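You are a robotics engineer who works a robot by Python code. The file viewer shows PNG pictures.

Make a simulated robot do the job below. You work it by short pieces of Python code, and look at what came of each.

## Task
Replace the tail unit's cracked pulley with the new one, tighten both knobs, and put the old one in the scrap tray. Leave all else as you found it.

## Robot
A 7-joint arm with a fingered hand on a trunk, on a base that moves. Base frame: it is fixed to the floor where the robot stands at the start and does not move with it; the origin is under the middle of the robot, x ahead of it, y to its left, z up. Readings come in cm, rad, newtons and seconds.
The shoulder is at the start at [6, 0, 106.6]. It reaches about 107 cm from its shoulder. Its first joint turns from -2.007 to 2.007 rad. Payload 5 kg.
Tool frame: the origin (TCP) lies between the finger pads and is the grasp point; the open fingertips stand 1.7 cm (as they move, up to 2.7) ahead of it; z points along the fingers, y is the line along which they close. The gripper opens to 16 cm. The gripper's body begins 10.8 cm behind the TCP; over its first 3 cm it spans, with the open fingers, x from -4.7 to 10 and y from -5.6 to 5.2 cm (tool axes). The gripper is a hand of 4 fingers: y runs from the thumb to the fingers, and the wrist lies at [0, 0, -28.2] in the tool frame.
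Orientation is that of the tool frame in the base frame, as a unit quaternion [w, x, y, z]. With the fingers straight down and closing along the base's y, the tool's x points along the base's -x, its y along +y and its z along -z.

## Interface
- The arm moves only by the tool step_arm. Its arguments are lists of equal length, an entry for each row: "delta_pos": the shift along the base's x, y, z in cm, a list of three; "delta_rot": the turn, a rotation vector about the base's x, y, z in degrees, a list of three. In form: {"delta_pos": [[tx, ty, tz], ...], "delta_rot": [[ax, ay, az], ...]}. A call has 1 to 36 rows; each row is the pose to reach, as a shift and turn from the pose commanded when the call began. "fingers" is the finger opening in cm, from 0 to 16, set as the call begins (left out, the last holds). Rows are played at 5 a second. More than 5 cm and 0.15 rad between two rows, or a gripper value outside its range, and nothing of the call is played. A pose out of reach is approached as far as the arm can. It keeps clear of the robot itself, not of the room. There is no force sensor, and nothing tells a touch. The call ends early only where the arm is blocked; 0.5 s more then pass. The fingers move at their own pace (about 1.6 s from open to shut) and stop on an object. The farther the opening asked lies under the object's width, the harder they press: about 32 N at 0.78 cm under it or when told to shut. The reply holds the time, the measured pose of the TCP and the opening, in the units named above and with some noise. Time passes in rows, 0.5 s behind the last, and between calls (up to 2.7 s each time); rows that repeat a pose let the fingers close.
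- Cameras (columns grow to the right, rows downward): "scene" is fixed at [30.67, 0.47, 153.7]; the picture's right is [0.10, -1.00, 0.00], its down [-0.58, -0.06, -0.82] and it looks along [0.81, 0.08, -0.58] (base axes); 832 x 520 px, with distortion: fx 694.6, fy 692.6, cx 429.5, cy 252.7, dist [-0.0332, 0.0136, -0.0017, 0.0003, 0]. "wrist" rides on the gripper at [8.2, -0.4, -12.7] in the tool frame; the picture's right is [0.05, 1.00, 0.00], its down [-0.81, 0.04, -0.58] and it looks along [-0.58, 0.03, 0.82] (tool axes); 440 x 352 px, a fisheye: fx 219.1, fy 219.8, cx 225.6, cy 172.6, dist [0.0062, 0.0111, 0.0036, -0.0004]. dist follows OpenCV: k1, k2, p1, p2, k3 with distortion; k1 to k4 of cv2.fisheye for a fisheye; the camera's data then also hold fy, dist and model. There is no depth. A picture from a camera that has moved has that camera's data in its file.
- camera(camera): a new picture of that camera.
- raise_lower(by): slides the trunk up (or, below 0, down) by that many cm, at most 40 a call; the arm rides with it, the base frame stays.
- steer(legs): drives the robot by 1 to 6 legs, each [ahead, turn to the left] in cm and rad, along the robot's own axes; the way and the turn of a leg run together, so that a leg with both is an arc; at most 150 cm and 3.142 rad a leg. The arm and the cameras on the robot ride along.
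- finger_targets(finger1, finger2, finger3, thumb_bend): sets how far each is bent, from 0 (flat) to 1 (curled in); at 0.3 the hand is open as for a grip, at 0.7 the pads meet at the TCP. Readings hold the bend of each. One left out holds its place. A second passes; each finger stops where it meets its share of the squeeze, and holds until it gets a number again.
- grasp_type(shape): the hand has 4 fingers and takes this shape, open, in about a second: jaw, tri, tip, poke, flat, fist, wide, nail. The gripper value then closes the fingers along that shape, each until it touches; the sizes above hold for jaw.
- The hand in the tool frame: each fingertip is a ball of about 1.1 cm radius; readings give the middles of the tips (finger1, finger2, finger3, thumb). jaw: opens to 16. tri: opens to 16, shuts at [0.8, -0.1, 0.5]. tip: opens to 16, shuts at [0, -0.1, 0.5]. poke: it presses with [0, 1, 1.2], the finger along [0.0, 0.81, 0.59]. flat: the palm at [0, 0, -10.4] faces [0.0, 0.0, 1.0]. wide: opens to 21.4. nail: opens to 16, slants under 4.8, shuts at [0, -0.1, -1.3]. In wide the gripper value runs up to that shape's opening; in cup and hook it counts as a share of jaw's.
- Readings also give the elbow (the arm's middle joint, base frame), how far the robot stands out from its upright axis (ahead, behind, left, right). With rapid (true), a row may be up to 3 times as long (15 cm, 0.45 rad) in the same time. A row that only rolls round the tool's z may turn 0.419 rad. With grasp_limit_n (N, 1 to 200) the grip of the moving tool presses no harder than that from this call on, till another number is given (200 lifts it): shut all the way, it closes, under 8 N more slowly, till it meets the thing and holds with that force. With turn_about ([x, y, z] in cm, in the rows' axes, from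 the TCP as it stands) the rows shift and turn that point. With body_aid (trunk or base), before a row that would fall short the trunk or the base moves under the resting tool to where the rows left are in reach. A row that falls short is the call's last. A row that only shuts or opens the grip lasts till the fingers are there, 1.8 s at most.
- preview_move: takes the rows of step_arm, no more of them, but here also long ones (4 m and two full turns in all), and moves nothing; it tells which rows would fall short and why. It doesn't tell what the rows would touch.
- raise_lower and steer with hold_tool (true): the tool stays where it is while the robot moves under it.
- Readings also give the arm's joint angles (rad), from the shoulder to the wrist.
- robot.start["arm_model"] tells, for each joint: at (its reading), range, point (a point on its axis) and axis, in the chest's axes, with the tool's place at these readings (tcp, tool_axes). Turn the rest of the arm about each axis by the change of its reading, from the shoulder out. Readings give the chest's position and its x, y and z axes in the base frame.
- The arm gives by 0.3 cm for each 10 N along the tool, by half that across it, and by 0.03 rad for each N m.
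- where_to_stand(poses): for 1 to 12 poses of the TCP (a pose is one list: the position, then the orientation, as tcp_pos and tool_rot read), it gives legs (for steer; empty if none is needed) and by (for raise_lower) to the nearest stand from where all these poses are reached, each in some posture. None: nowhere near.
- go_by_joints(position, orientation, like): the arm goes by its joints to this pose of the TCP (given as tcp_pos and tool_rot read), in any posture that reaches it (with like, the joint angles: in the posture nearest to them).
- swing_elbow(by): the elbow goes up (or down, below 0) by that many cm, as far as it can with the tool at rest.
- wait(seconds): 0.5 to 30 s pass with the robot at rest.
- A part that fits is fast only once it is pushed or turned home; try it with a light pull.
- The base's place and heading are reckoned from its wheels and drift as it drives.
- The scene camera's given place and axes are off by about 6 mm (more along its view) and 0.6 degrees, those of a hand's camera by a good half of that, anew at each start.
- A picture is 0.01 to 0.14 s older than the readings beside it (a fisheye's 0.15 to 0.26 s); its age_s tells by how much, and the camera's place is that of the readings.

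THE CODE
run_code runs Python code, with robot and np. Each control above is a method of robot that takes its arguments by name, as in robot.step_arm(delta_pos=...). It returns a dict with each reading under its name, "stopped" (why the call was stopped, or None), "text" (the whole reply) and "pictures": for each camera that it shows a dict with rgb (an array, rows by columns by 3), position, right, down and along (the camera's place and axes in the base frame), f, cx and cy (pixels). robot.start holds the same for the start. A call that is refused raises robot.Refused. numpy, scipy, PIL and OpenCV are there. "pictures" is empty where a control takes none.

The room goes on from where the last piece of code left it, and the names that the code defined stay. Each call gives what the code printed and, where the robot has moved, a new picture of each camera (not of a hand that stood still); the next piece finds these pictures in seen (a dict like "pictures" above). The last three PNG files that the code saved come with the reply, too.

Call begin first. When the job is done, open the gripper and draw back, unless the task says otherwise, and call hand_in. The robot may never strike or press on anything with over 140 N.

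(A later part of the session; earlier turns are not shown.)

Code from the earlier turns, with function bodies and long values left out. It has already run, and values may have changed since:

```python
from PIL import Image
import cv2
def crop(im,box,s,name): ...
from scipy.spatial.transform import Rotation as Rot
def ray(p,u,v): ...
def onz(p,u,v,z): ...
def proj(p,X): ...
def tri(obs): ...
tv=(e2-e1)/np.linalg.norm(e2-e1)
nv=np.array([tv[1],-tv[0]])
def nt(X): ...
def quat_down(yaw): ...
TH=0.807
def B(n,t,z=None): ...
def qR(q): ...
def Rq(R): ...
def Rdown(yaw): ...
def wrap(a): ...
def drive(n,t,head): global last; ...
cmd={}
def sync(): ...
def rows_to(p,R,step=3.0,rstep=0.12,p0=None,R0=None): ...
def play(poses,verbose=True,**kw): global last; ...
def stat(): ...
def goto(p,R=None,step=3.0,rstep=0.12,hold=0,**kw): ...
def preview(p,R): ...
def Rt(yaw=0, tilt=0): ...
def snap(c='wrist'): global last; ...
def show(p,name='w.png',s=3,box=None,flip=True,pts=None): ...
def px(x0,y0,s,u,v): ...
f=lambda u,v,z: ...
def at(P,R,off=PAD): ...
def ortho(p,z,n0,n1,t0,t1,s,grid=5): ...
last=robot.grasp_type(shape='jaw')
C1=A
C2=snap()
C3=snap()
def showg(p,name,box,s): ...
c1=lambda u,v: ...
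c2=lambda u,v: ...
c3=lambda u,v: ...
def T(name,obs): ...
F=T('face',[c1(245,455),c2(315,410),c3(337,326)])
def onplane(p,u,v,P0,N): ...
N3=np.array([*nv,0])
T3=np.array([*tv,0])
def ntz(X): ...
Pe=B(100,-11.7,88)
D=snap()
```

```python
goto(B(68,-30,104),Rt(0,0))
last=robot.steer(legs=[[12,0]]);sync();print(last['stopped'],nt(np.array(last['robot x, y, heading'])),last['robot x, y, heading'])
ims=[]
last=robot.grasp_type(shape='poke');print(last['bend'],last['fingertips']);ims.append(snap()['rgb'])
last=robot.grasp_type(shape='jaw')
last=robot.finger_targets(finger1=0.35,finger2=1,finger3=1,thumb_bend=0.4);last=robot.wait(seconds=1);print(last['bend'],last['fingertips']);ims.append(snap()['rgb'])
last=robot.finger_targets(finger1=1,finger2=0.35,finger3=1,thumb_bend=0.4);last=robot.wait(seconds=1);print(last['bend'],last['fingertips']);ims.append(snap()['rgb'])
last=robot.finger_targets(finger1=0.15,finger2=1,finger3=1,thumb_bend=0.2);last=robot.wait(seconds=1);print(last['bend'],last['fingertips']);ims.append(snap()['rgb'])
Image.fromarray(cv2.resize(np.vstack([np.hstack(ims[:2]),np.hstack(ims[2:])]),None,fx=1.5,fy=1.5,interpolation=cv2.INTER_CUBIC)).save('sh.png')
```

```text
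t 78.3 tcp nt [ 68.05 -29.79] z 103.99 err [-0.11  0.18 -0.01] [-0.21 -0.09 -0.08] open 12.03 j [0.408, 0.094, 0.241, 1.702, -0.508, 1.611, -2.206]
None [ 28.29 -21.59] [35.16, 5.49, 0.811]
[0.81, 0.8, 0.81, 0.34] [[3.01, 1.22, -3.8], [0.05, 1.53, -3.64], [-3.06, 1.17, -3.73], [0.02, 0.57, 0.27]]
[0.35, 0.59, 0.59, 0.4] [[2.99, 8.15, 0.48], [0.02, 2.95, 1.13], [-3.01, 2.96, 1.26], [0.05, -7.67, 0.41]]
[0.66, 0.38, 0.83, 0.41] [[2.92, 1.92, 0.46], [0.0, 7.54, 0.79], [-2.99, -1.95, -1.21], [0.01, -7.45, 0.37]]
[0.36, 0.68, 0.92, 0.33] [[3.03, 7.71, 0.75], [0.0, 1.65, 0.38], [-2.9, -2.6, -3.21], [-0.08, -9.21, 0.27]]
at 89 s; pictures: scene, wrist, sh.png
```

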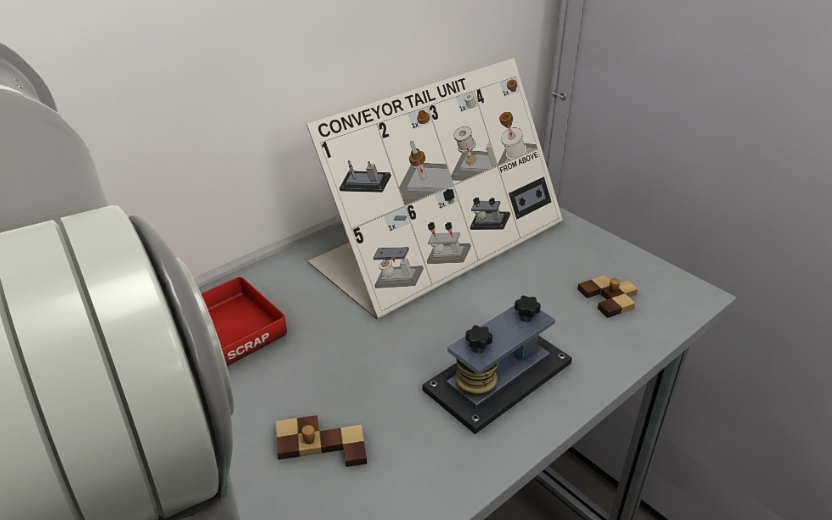

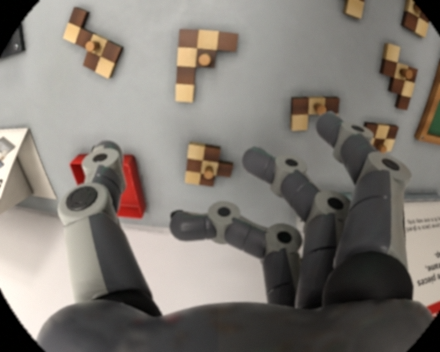

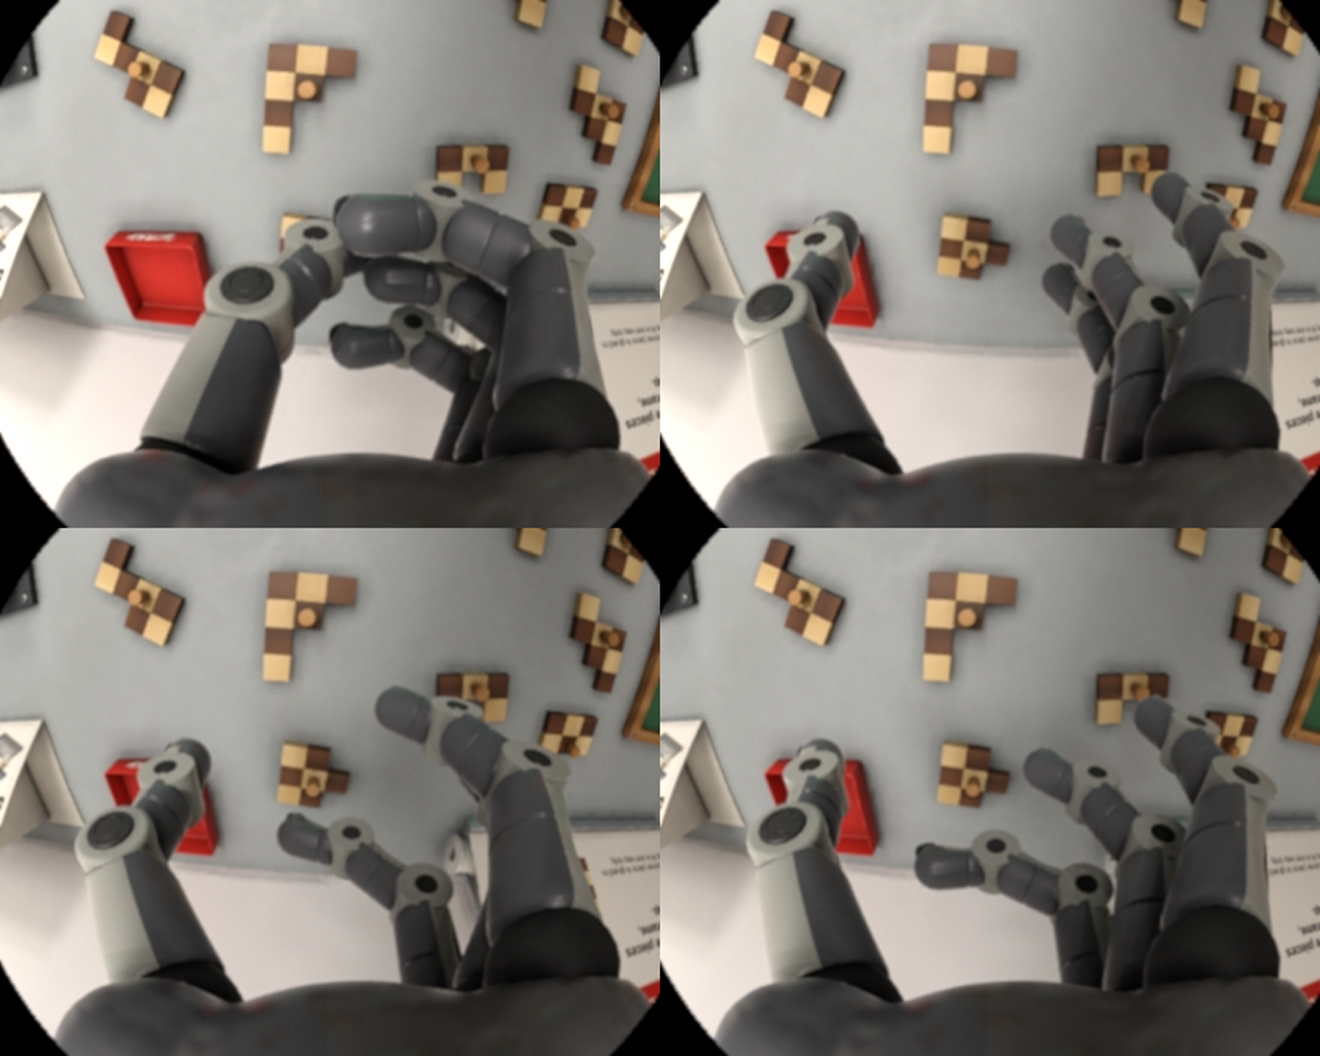

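```python
last=robot.grasp_type(shape='jaw')
last=robot.grasp_type(shape='fist');last=robot.wait(seconds=1);print(last['bend'],last['fingertips'])
for i in range(4):
    last=robot.finger_targets(finger1=0.3);print(last['bend'],last['fingertips'])
def Rl(yaw=0,tilt=0,lean=0):
    # lean>0: fingers point toward the tool's +y side
    return Rot.from_euler('z',TH+np.radians(yaw))*Rot.from_euler('y',-np.radians(tilt))*Rot.from_euler('x',np.radians(lean))*Rot.from_quat([0,1,0,0])
Rh=Rl(-15,6,20)
print([ntz(Rh.apply(v)) for v in np.eye(3)])
HK=np.array(last['fingertips'][0])
goto(at(B(97,-19,98),Rh,HK),Rh,hold=1)
print(last['bend'],last['fingertips'])
E1=snap();show(E1,'w.png',3,pts=proj(E1,[F,cmd['p']+Rh.apply(HK)]))
```

```text
[1.0, 0.73, 1.0, 0.38] [[2.95, -4.92, -11.71], [0.01, -0.2, 0.92], [-3.02, -4.94, -11.75], [0.0, -1.49, -0.04]]
[1.0, 0.73, 1.0, 0.69] [[2.99, -5.67, -9.58], [-0.02, -0.11, 0.85], [-3.02, -4.94, -11.75], [0.02, -1.46, -0.11]]
[1.0, 0.73, 1.0, 0.68] [[2.96, -5.49, -6.55], [0.01, -0.15, 0.8], [-3.02, -4.94, -11.75], [0.02, -1.46, -0.11]]
[0.96, 0.73, 1.0, 0.68] [[3.1, -4.28, -3.51], [0.01, -0.15, 0.8], [-3.02, -4.94, -11.75], [0.02, -1.46, -0.11]]
[0.83, 0.73, 1.0, 0.39] [[2.9, -2.11, -1.1], [0.03, -0.31, 0.75], [-3.02, -4.94, -11.75], [0.03, -1.54, -0.02]]
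[array([-0.96,  0.26, -0.1 ]), array([0.21, 0.92, 0.34]), array([ 0.18,  0.3 , -0.93])]
t 100.1 tcp nt [100.6  -17.71] z 97.81 err [ 0.29 -0.03 -0.18] [-0.21 -0.07  0.04] open 5.56 j [0.281, 0.522, 0.297, 1.325, -0.195, 1.344, -1.796]
[0.51, 0.73, 1.0, 0.38] [[3.01, 4.59, 1.49], [0.03, -0.31, 0.75], [-3.02, -4.94, -11.75], [0.03, -1.54, -0.02]]
at 100 s; pictures: scene, wrist, w.png
```

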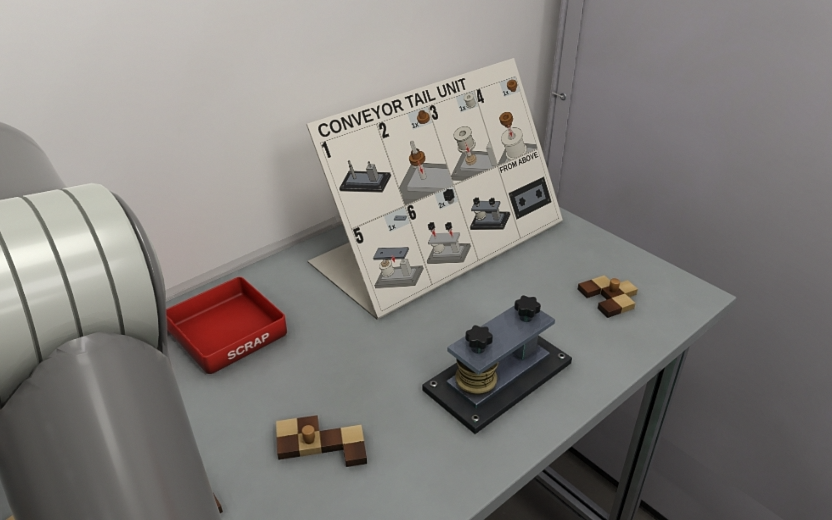

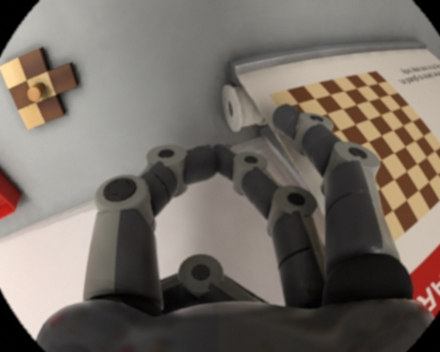

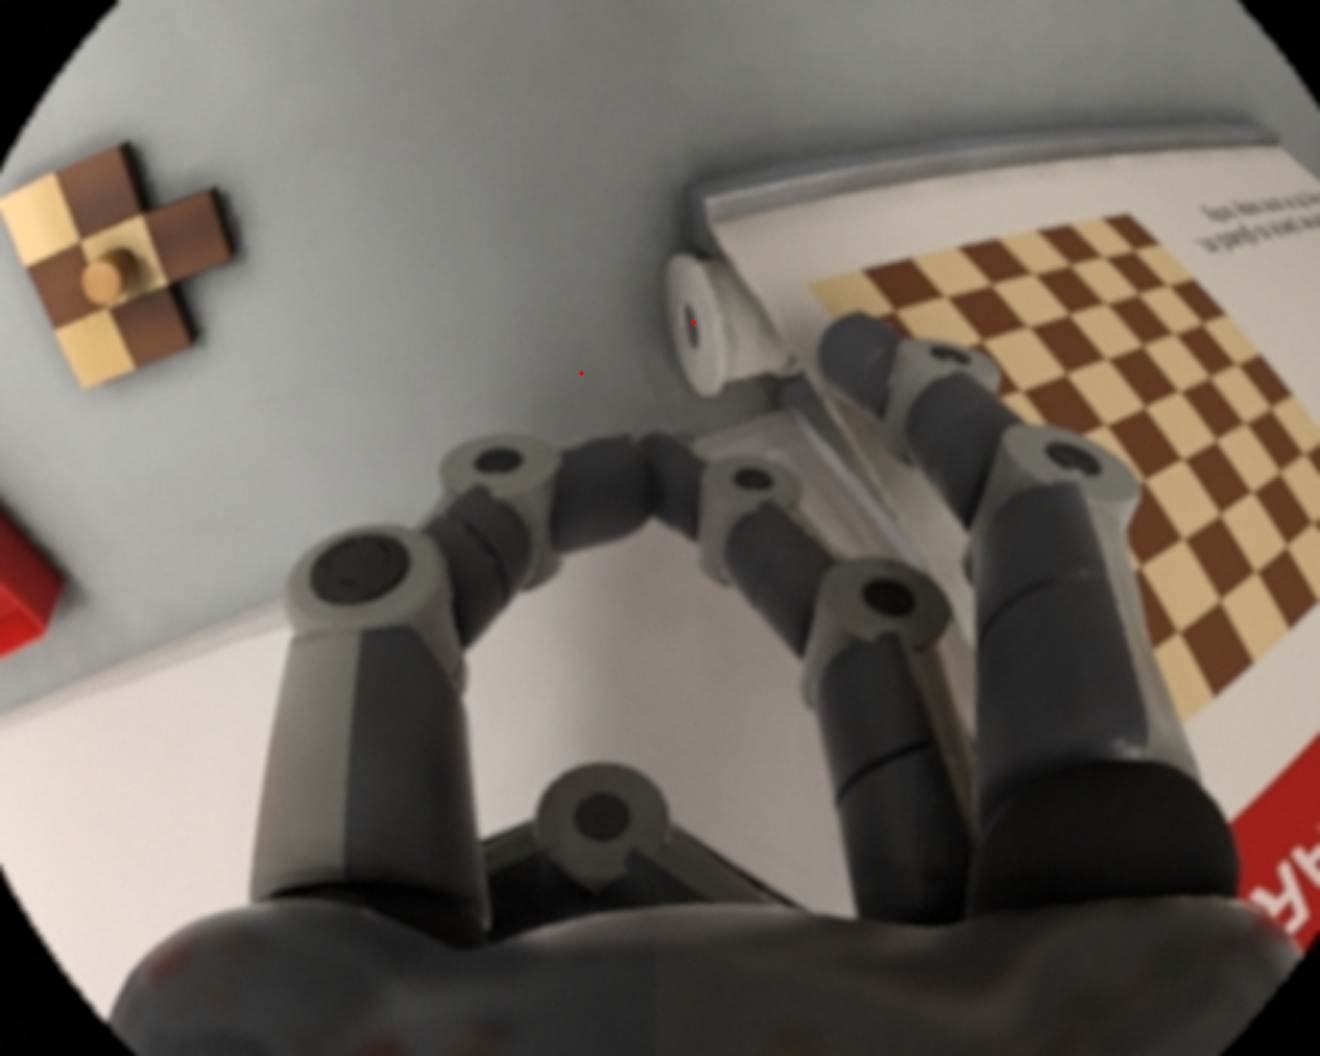

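```python
goto(B(90,-28,103),Rh)
last=robot.finger_targets(finger1=0.3,thumb_bend=0.2);last=robot.wait(seconds=3);print(last['bend'],last['fingertips'])
last=robot.finger_targets(finger2=1.0,finger3=1.0);last=robot.wait(seconds=5);print(last['bend'],last['fingertips'])
last=robot.finger_targets(thumb_bend=0.65);last=robot.wait(seconds=4);print(last['bend'],last['fingertips'])
```

```text
t 101.8 tcp nt [ 90.1 -28. ] z 103.01 err [0.07 0.07 0.01] [ 0.1  -0.32 -0.13] open 9.59 j [0.525, 0.267, 0.279, 1.56, -0.126, 1.456, -2.087]
[0.3, 1.0, 1.0, 0.05] [[3.02, 9.02, 0.71], [0.01, -4.75, -6.37], [-3.02, -4.94, -11.75], [0.05, -11.3, -0.85]]
[0.3, 1.0, 1.0, 0.29] [[3.02, 9.02, 0.71], [-0.04, -2.48, -5.3], [-2.98, -2.52, -5.25], [-0.02, -10.75, -0.36]]
[0.3, 1.0, 1.0, 0.26] [[3.02, 9.02, 0.71], [-0.04, -2.48, -5.3], [-2.98, -2.52, -5.25], [0.0, -6.49, 1.3]]
at 117 s; pictures: scene, wrist
```

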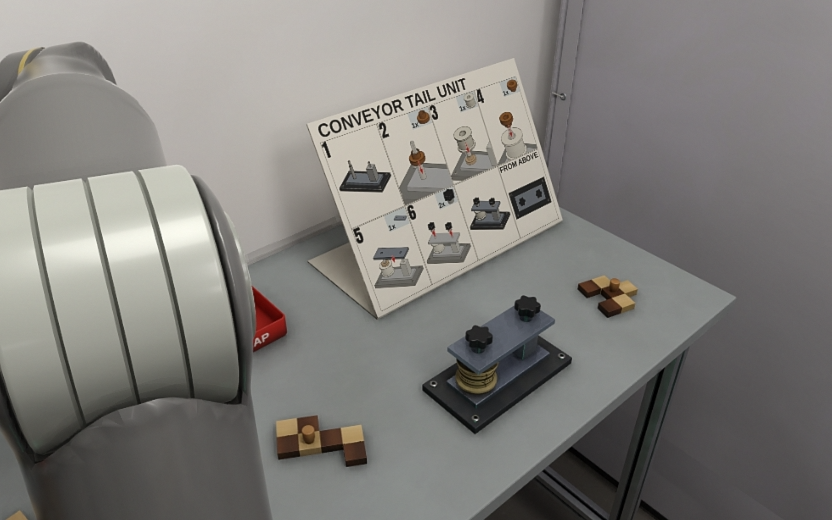

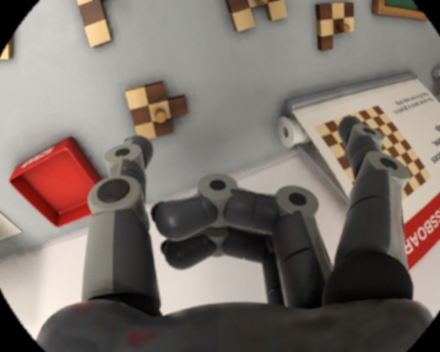

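```python
last=robot.grasp_type(shape='jaw');last=robot.wait(seconds=1)
last=robot.grasp_type(shape='poke');last=robot.wait(seconds=1.5);print(last['bend'],last['fingertips'])
last=robot.finger_targets(finger1=0.3);last=robot.wait(seconds=4);print(last['bend'],last['fingertips'])
last=robot.wait(seconds=2);print(last['bend'],last['fingertips'])
```

```text
[0.81, 0.81, 0.81, 0.35] [[2.94, 1.44, -3.83], [0.0, 1.39, -3.89], [-3.04, 1.42, -3.88], [0.08, 0.02, 0.36]]
[0.56, 0.81, 0.81, 0.35] [[3.01, 4.11, -0.04], [0.0, 1.39, -3.89], [-3.04, 1.42, -3.88], [0.08, 0.02, 0.36]]
[0.47, 0.81, 0.81, 0.35] [[3.04, 5.68, 0.55], [0.0, 1.39, -3.89], [-3.04, 1.42, -3.88], [0.08, 0.02, 0.36]]
at 130 s; pictures: scene, wrist
```

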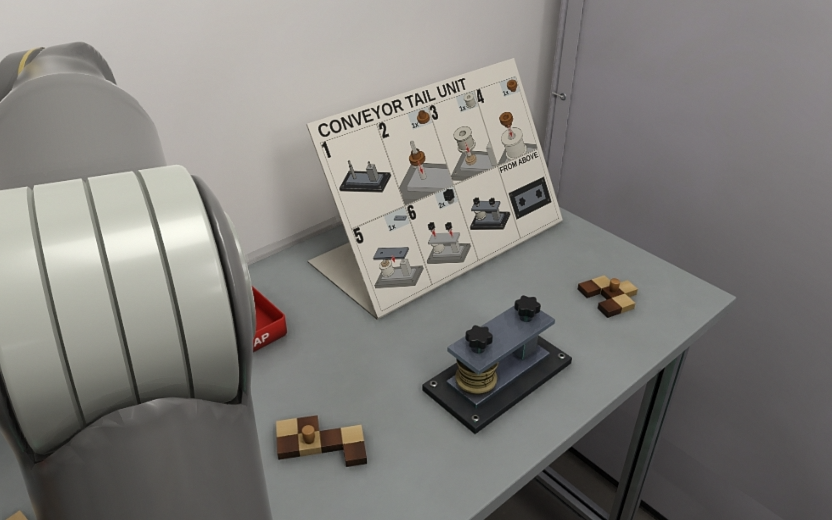

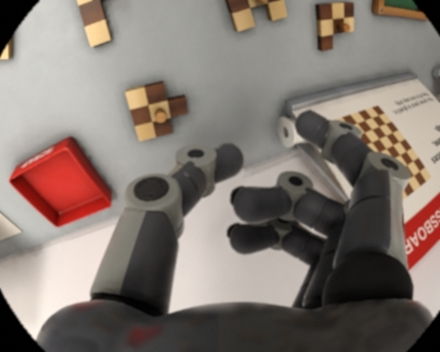

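```python
for i in range(4):
    last=robot.wait(seconds=2.5);print(last['bend'],last['fingertips'])
HK=np.array(last['fingertips'][0])
goto(at(B(100,-16,96),Rh,HK),Rh,hold=1)
E1=snap()
goto(at(B(103,-14.8,93.5),Rh,HK),Rh,hold=1,step=1.5)
print(last['bend'],last['fingertips'])
E2=snap()
for E,nm in((E1,'e1.png'),(E2,'e2.png')):
    show(E,nm,7,(270,60,410,180),pts=proj(E,[F,E['position']*0+cmd['p']+Rh.apply(HK),B(98.9,-12.22,87.38),B(100.23,-10.4,91.22)]))
```

```text
[0.34, 0.81, 0.81, 0.35] [[3.07, 8.18, 0.77], [0.0, 1.39, -3.89], [-3.04, 1.42, -3.88], [0.08, 0.02, 0.36]]
[0.3, 0.81, 0.81, 0.35] [[2.93, 9.09, 0.57], [0.0, 1.39, -3.89], [-3.04, 1.42, -3.88], [0.08, 0.02, 0.36]]
[0.3, 0.81, 0.81, 0.35] [[2.93, 9.09, 0.57], [0.0, 1.39, -3.89], [-3.04, 1.42, -3.88], [0.08, 0.02, 0.36]]
[0.3, 0.81, 0.81, 0.35] [[2.93, 9.09, 0.57], [0.0, 1.39, -3.89], [-3.04, 1.42, -3.88], [0.08, 0.02, 0.36]]
t 141.1 tcp nt [101.   -25.49] z 93.80 err [ 0.3  -0.02  0.05] [-0.18 -0.16 -0.09] open 8.04 j [0.384, 0.588, 0.276, 1.326, -0.164, 1.314, -1.932]
t 142.2 tcp nt [103.97 -24.18] z 91.22 err [ 0.19  0.03 -0.03] [-0.18 -0.16 -0.09] open 8.04 j [0.339, 0.682, 0.269, 1.236, -0.18, 1.3, -1.897]
[0.3, 0.81, 0.81, 0.35] [[2.93, 9.09, 0.57], [0.0, 1.39, -3.89], [-3.04, 1.42, -3.88], [0.08, 0.02, 0.36]]
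at 142 s; pictures: scene, wrist, e1.png, e2.png
```

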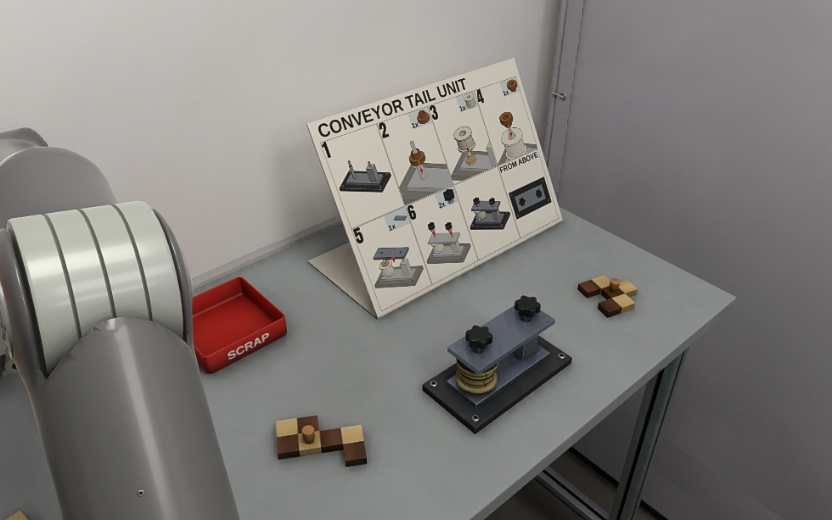

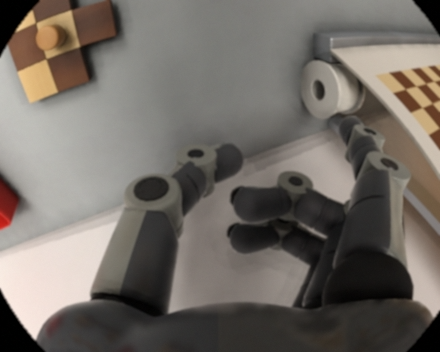

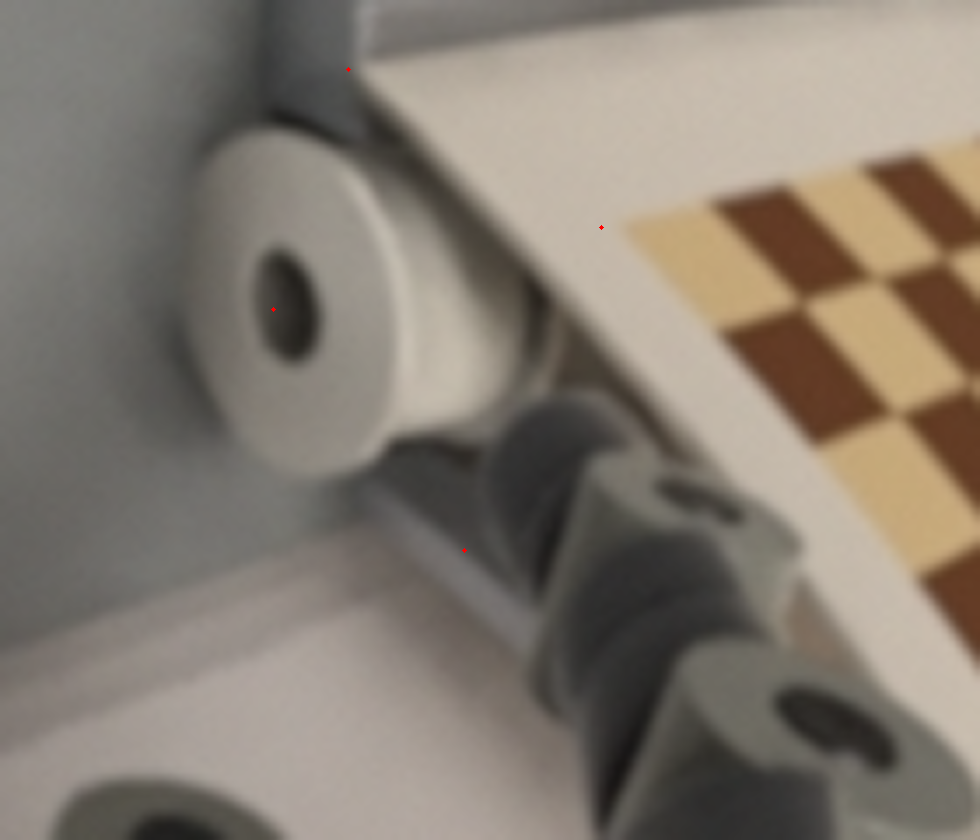

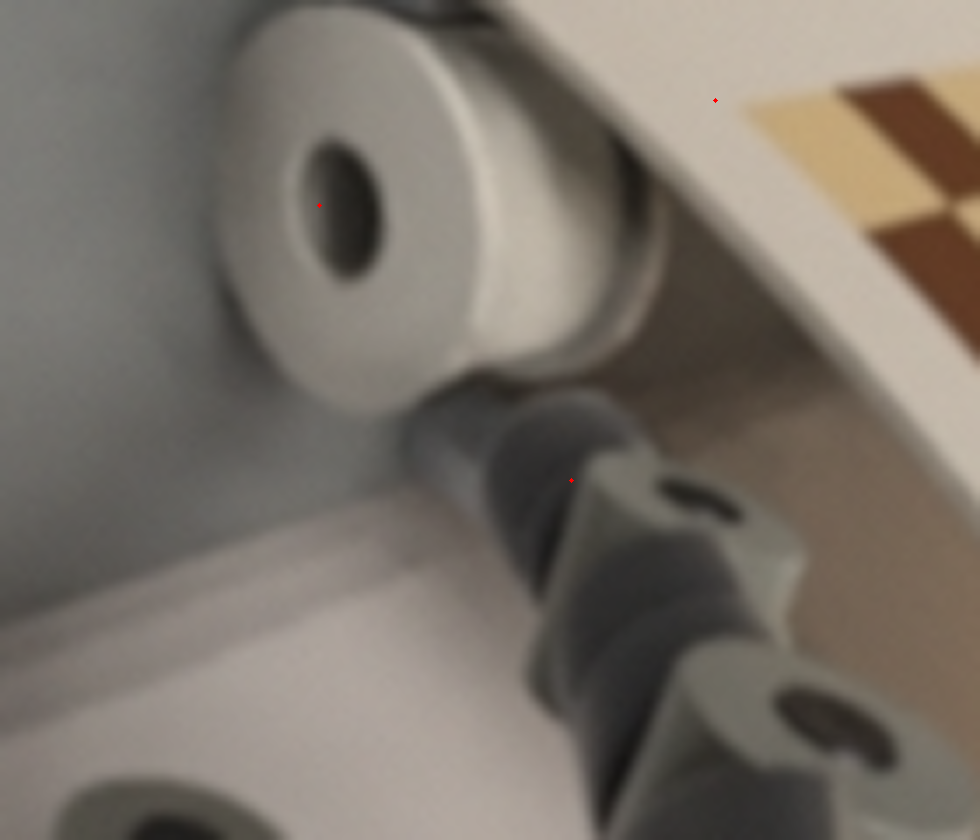

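```python
e1=lambda u,v:(E1,*px(270,60,7,u,v));e2=lambda u,v:(E2,*px(270,60,7,u,v))
T('face',[e1(286,305),e2(340,208)])
print(ntz(onz(*e1(286,305),87.55)),ntz(onz(*e2(340,208),87.55)))
T('checker',[e1(622,222),e2(742,107)])
print(ntz(onz(*e1(622,222),91.22)),ntz(onz(*e2(742,107),91.22)))
print('rim top',ntz(onz(*e2(480,250),90.2)),'rear',ntz(onz(*e2(660,250),90.2)))
```

```text
face [102.96 -13.  ] z 87.21 [0.06 0.06]
[102.67 -13.35  87.55] [102.8  -13.23  87.55]
checker [100.48  -9.53] z 90.98 [0.06 0.06]
[100.23  -9.93  91.22] [100.39  -9.8   91.22]
rim top [102.21 -13.23  90.2 ] rear [102.94  -9.57  90.2 ]
at 142 s; pictures: none, as the robot has not moved
```

```python
def tipnow(off): return np.array(last['tcp_pos'])+qR(last['tool_rot']).apply(off)
goto(at(B(102.8,-11.7,92.4),Rh,HK),Rh,step=0.8,hold=1);print(ntz(tipnow(HK)))
E3=snap()
goto(at(B(102.7,-11.6,91.1),Rh,HK),Rh,step=0.4,hold=1);print(ntz(tipnow(HK)),last['fingertips'][0])
E4=snap()
for E,nm in((E3,'e1.png'),(E4,'e2.png')):
    show(E,nm,7,(270,60,410,180))
```

```text
t 143.8 tcp nt [103.8  -21.19] z 90.19 err [ 0.3  -0.02  0.04] [-0.02  0.16 -0.26] open 7.87 j [0.304, 0.67, 0.274, 1.285, -0.161, 1.237, -1.836]
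[103.04 -11.93  92.46]
t 145.3 tcp nt [103.75 -20.86] z 88.95 err [0.16 0.17 0.1 ] [-0.21 -0.03 -0.18] open 8.13 j [0.304, 0.677, 0.278, 1.306, -0.152, 1.201, -1.833]
[102.97 -11.58  91.18] [2.99, 9.12, 0.65]
at 145 s; pictures: scene, wrist, e1.png, e2.png
```

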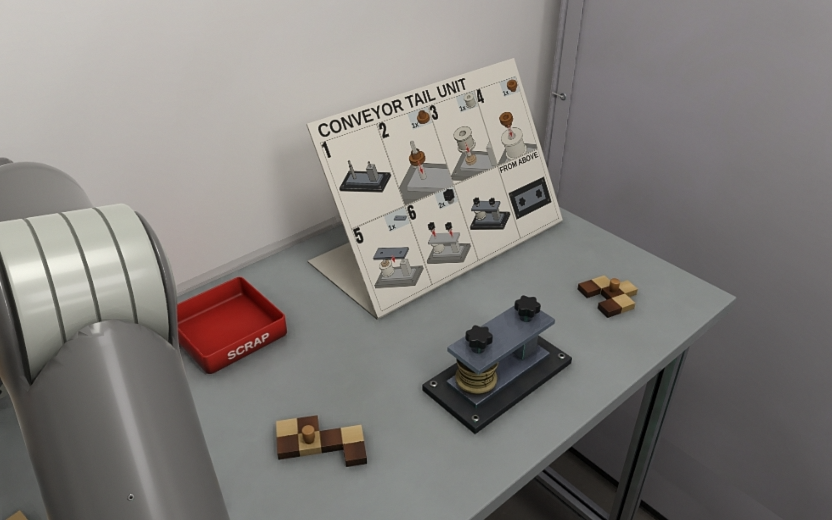

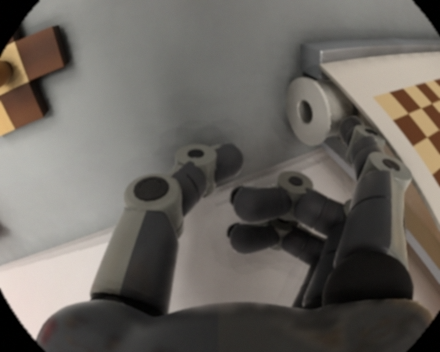

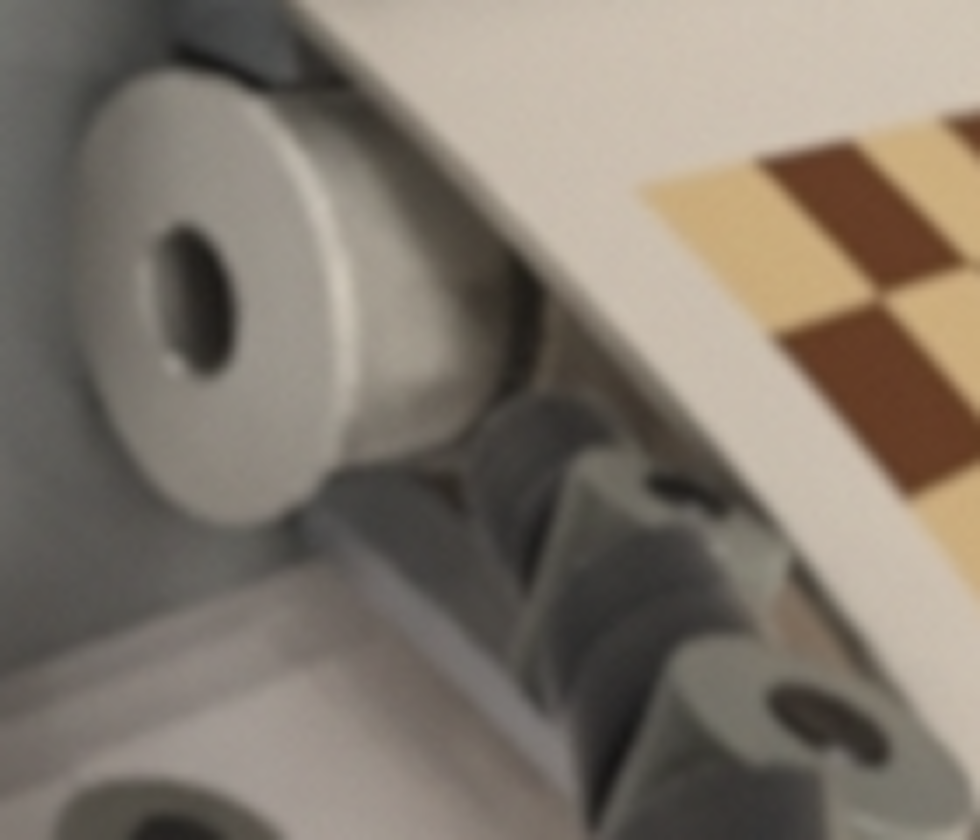

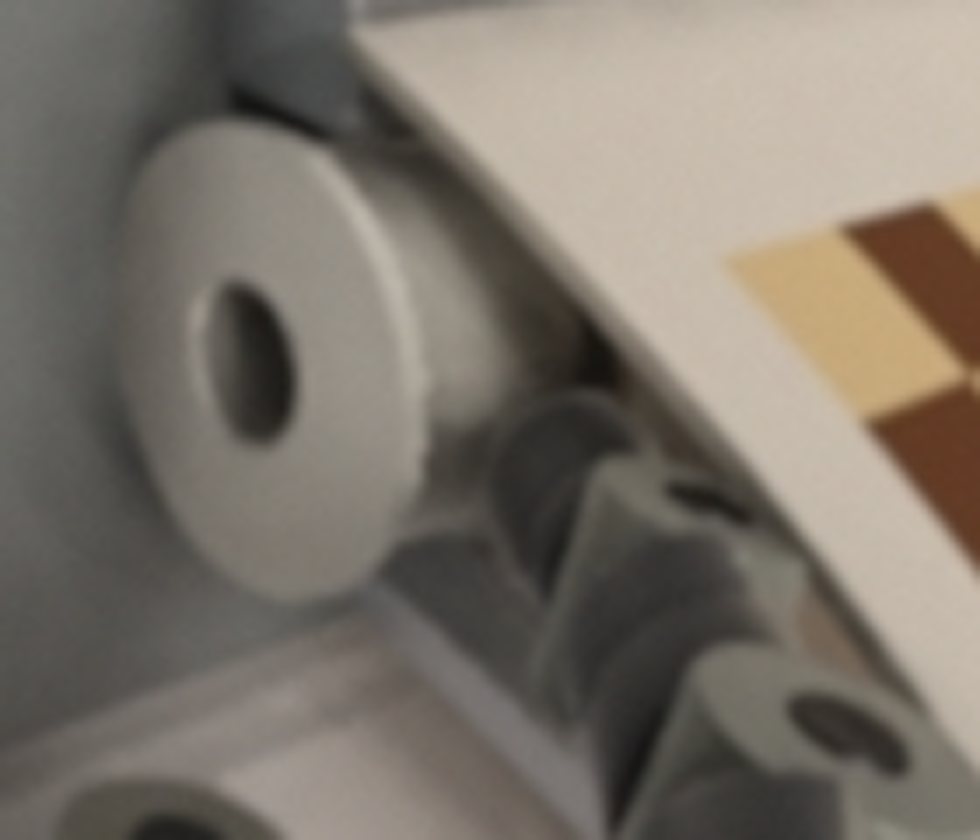

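```python
goto(at(B(102.7,-11.7,90.8),Rh,HK),Rh,step=0.2,hold=1);print(ntz(tipnow(HK)),last['fingertips'][0])
E5=snap()
goto(at(B(102.7,-13.2,90.85),Rh,HK),Rh,step=0.25,hold=1);print(ntz(tipnow(HK)),last['fingertips'][0])
E6=snap()
for E,nm in((E5,'e1.png'),(E6,'e2.png')):
    show(E,nm,7,(270,60,410,180))
```

```text
t 146.4 tcp nt [103.76 -21.  ] z 88.57 err [0.19 0.15 0.02] [ 0.12  0.04 -0.07] open 8.12 j [0.307, 0.682, 0.279, 1.309, -0.147, 1.196, -1.836]
[102.95 -11.74  90.84] [2.99, 9.12, 0.65]
t 148.1 tcp nt [103.62 -22.6 ] z 88.57 err [ 0.17 -0.02 -0.03] [-0.1  -0.02 -0.07] open 8.01 j [0.33, 0.684, 0.279, 1.302, -0.15, 1.208, -1.862]
[102.82 -13.33  90.81] [2.96, 8.98, 0.62]
at 148 s; pictures: scene, wrist, e1.png, e2.png
```

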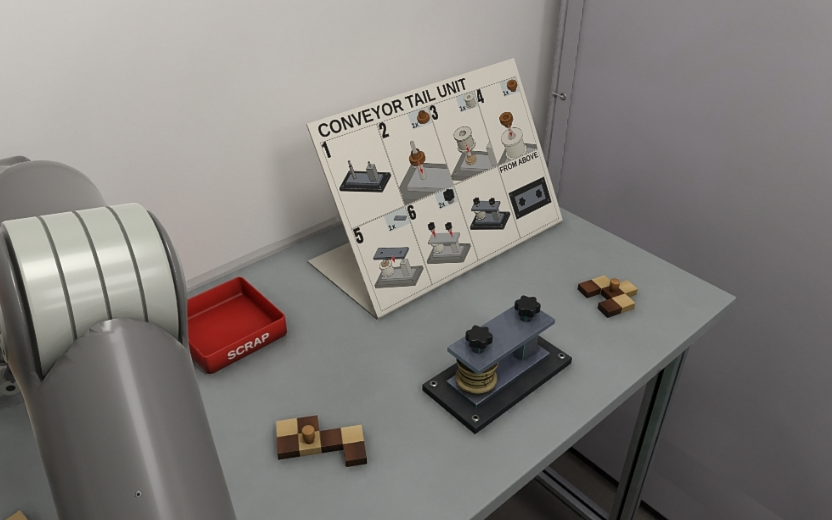

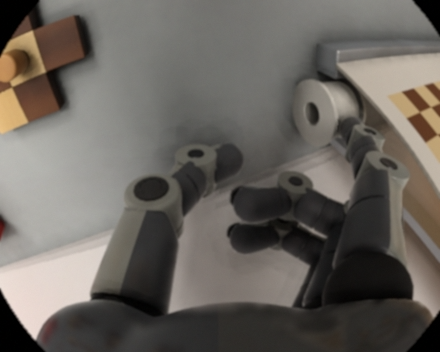

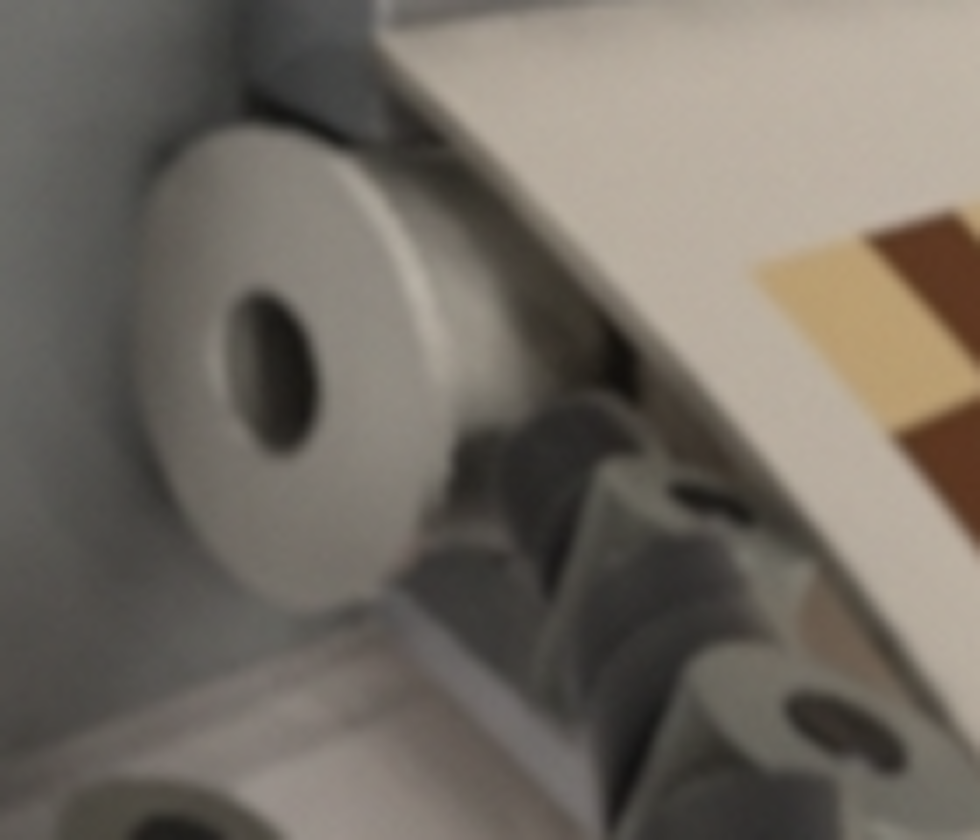

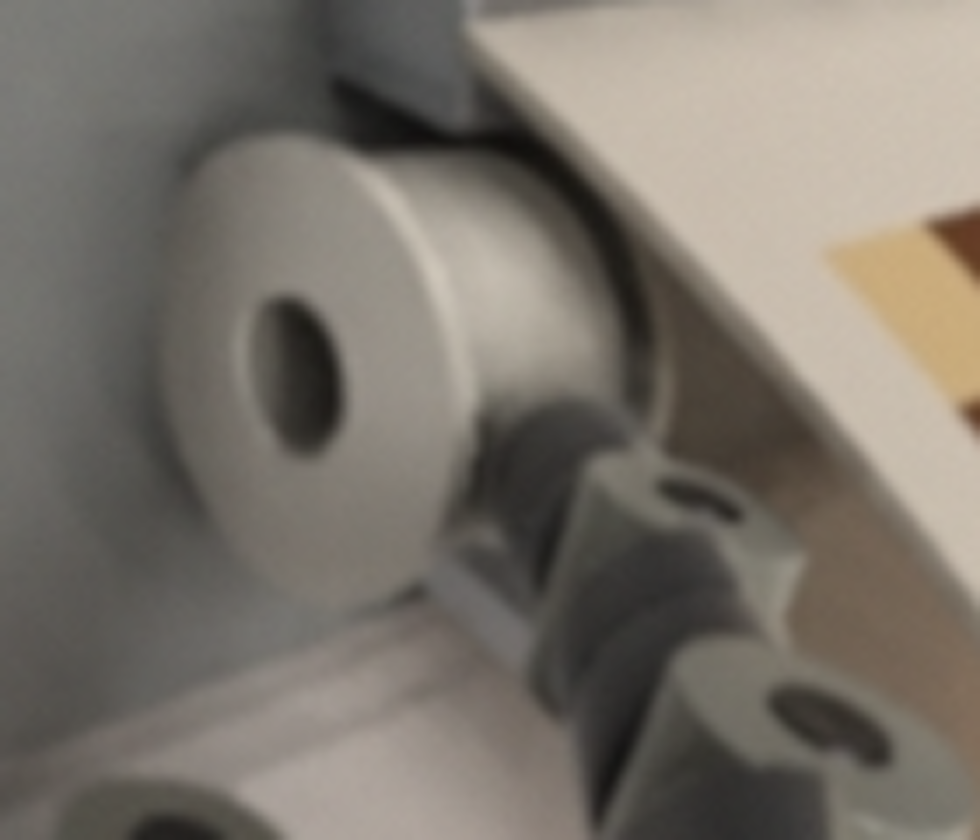

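```python
ims=[]
for t in (-15,-17,-19):
    goto(at(B(102.7,t,90.85),Rh,HK),Rh,step=0.3,hold=1);print(ntz(tipnow(HK)),last['fingertips'][0])
    E=snap();ims.append(E['rgb'][40:200,250:420])
Image.fromarray(cv2.resize(np.hstack(ims),None,fx=3,fy=3,interpolation=cv2.INTER_CUBIC)).save('w.png')
```

```text
t 150.0 tcp nt [103.55 -24.31] z 88.66 err [ 0.06 -0.01  0.06] [ 0.08  0.15 -0.05] open 8.06 j [0.356, 0.693, 0.279, 1.288, -0.154, 1.229, -1.895]
[102.75 -15.05  90.94] [3.0, 9.11, 0.59]
t 151.8 tcp nt [103.64 -26.39] z 88.66 err [ 0.18 -0.    0.06] [-0.07 -0.13 -0.09] open 8.01 j [0.38, 0.703, 0.276, 1.269, -0.161, 1.248, -1.927]
[102.83 -17.12  90.89] [2.99, 8.97, 0.72]
t 153.5 tcp nt [103.65 -28.27] z 88.57 err [ 0.1   0.09 -0.03] [ 0.12  0.04 -0.07] open 8.0 j [0.407, 0.716, 0.274, 1.248, -0.169, 1.272, -1.962]
[102.85 -19.01  90.84] [2.98, 9.15, 0.7]
at 154 s; pictures: scene, wrist, w.png
```

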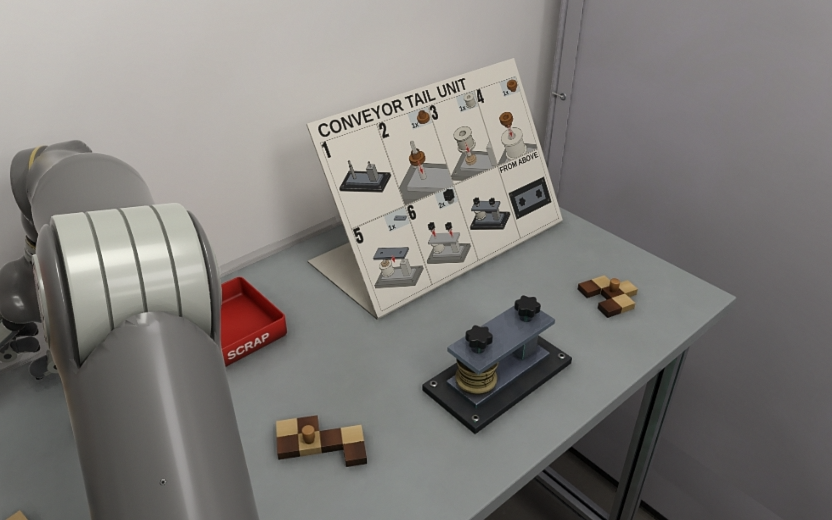

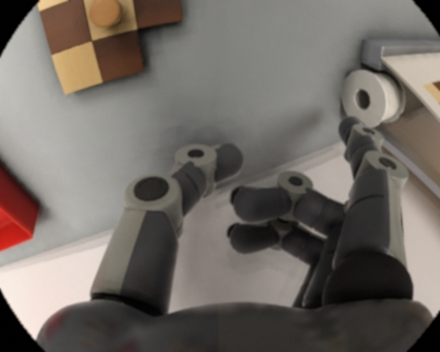

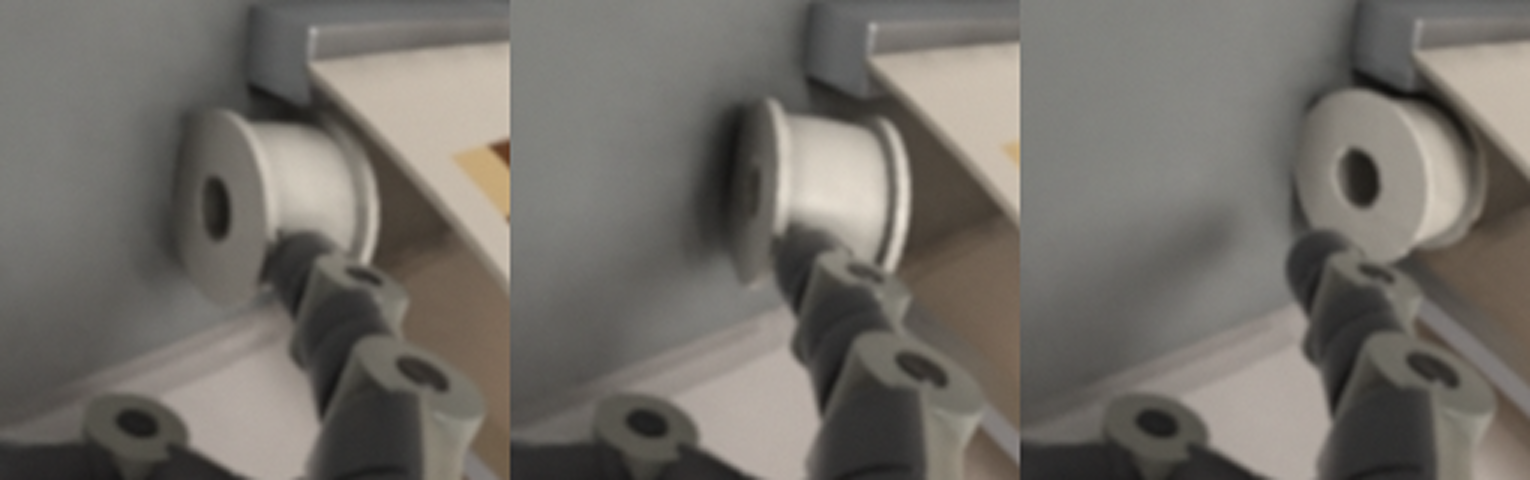

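```python
E7=snap()
goto(at(B(102.5,-16,93.5),Rh,HK),Rh,step=1,hold=1)
E8=snap()
show(E7,'e1.png',8,(310,40,430,160));show(E8,'e2.png',8,(280,30,400,150))
```

```text
t 155.1 tcp nt [103.57 -25.28] z 91.32 err [0.19 0.17 0.07] [-0.1  -0.02 -0.07] open 8.0 j [0.367, 0.67, 0.278, 1.253, -0.18, 1.297, -1.915]
at 155 s; pictures: scene, wrist, e1.png, e2.png
```

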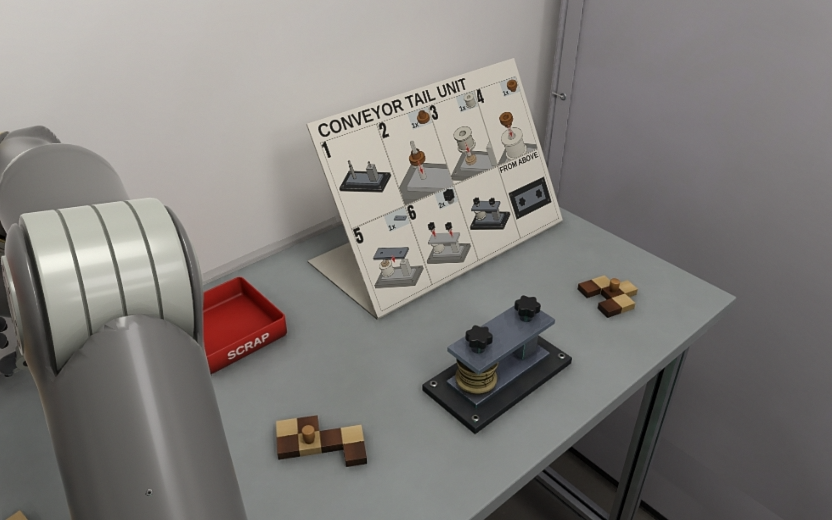

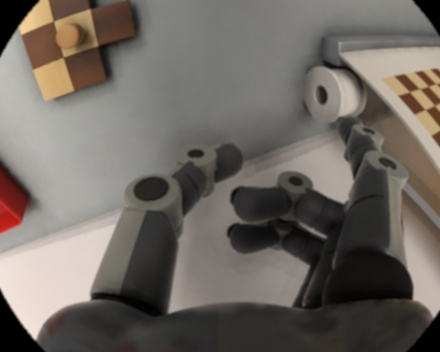

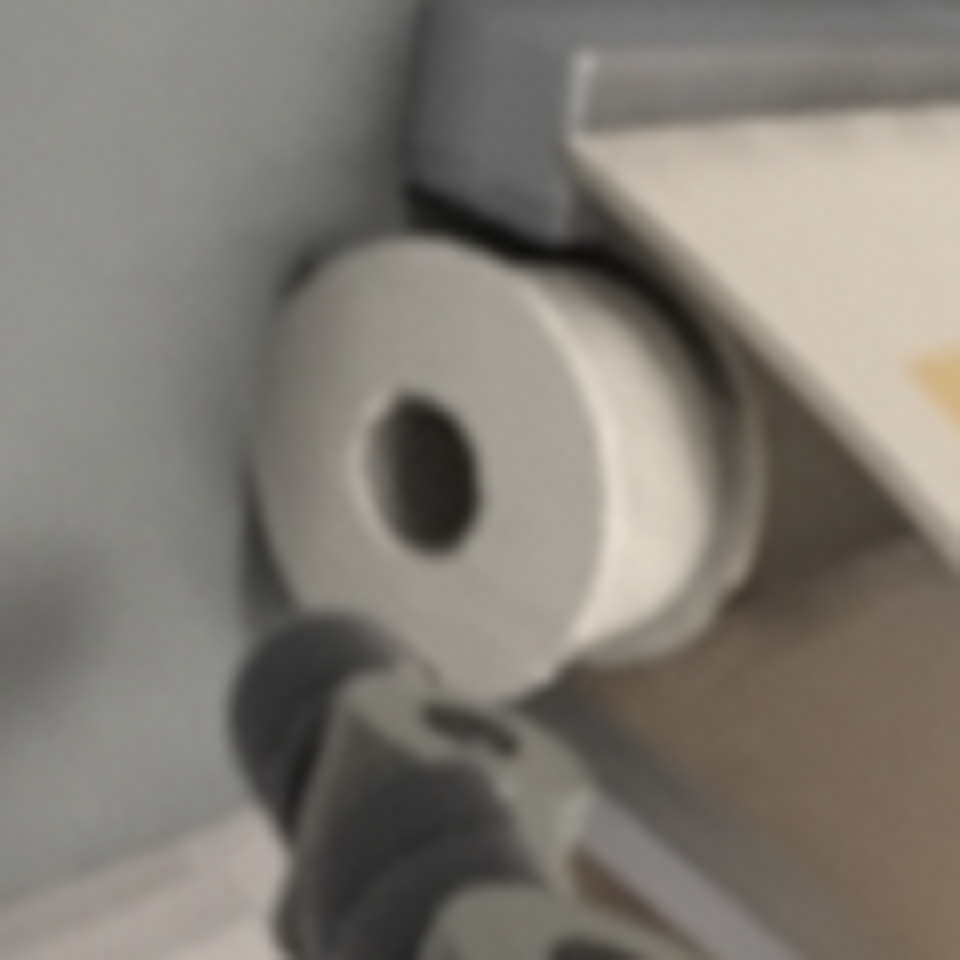

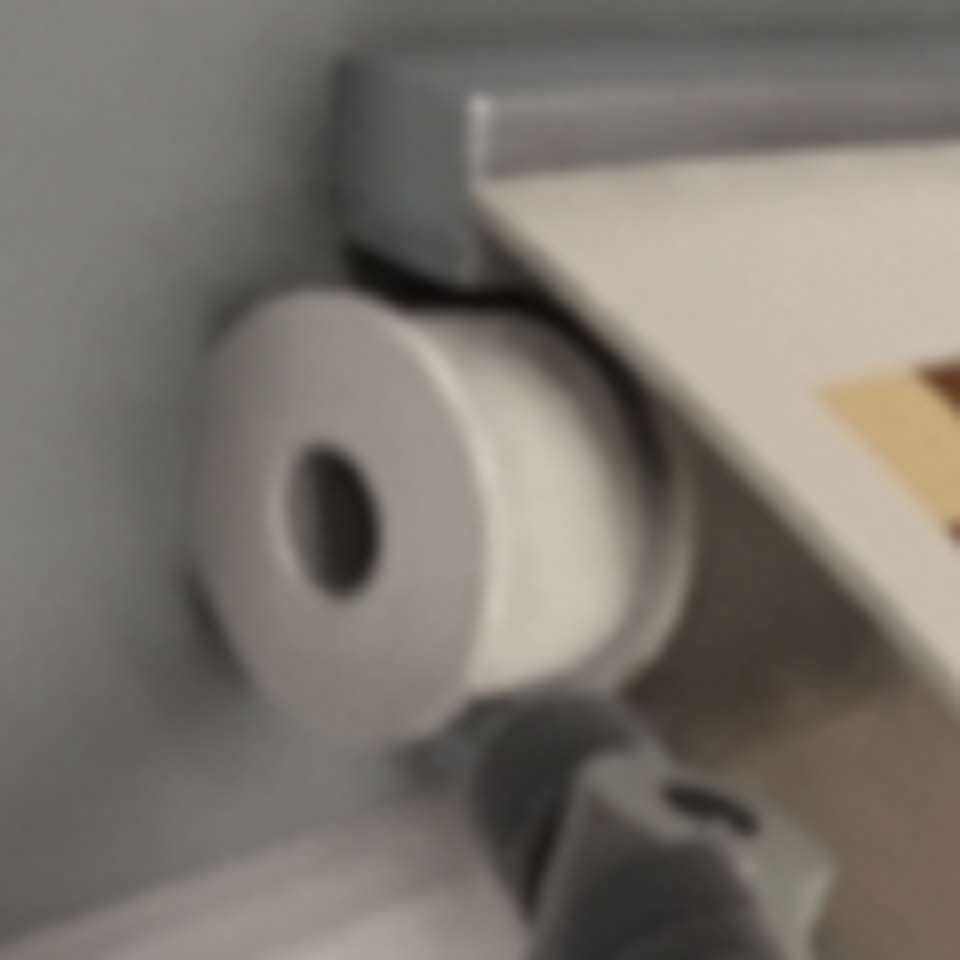

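```python
F1=onz(E7,*px(310,40,8,418,472),87.55);F2=onz(E8,*px(280,30,8,325,523),87.55);print(ntz(F1),ntz(F2))
f=ntz((F1+F2)/2)
n0,t0=f[0]-0.1,f[1]+2.4
goto(at(B(n0,t0,92.4),Rh,HK),Rh,step=0.8)
goto(at(B(n0,t0,90.65),Rh,HK),Rh,step=0.3,hold=1);print(ntz(tipnow(HK)),last['fingertips'][0])
ims=[snap()['rgb'][40:200,250:420]]
for dt in (-1.5,-3):
    goto(at(B(n0,t0+dt,90.65),Rh,HK),Rh,step=0.3,hold=1);print(ntz(tipnow(HK)),last['fingertips'][0])
    E=snap();ims.append(E['rgb'][40:200,250:420])
Image.fromarray(cv2.resize(np.hstack(ims),None,fx=3,fy=3,interpolation=cv2.INTER_CUBIC)).save('w.png')
```

```text
[102.86 -14.05  87.55] [102.76 -14.34  87.55]
t 156.8 tcp nt [103.57 -21.15] z 90.06 err [ 0.1  -0.03 -0.09] [-0.07 -0.11 -0.2 ] open 7.96 j [0.311, 0.668, 0.284, 1.29, -0.166, 1.232, -1.836]
t 158.7 tcp nt [103.59 -21.06] z 88.50 err [0.05 0.05 0.1 ] [ 0.05  0.28 -0.13] open 8.09 j [0.318, 0.682, 0.29, 1.312, -0.15, 1.192, -1.834]
[102.81 -11.8   90.79] [3.05, 9.01, 0.55]
t 160.4 tcp nt [103.59 -22.6 ] z 88.45 err [0.08 0.02 0.05] [ 0.16  0.29 -0.03] open 8.02 j [0.339, 0.689, 0.29, 1.302, -0.152, 1.208, -1.862]
[102.78 -13.35  90.76] [3.05, 9.01, 0.55]
t 162.0 tcp nt [103.7  -24.12] z 88.43 err [0.17 0.09 0.03] [ 0.16  0.31 -0.13] open 8.09 j [0.36, 0.696, 0.288, 1.288, -0.155, 1.222, -1.888]
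[102.91 -14.86  90.74] [3.05, 9.01, 0.55]
at 162 s; pictures: scene, wrist, w.png
```

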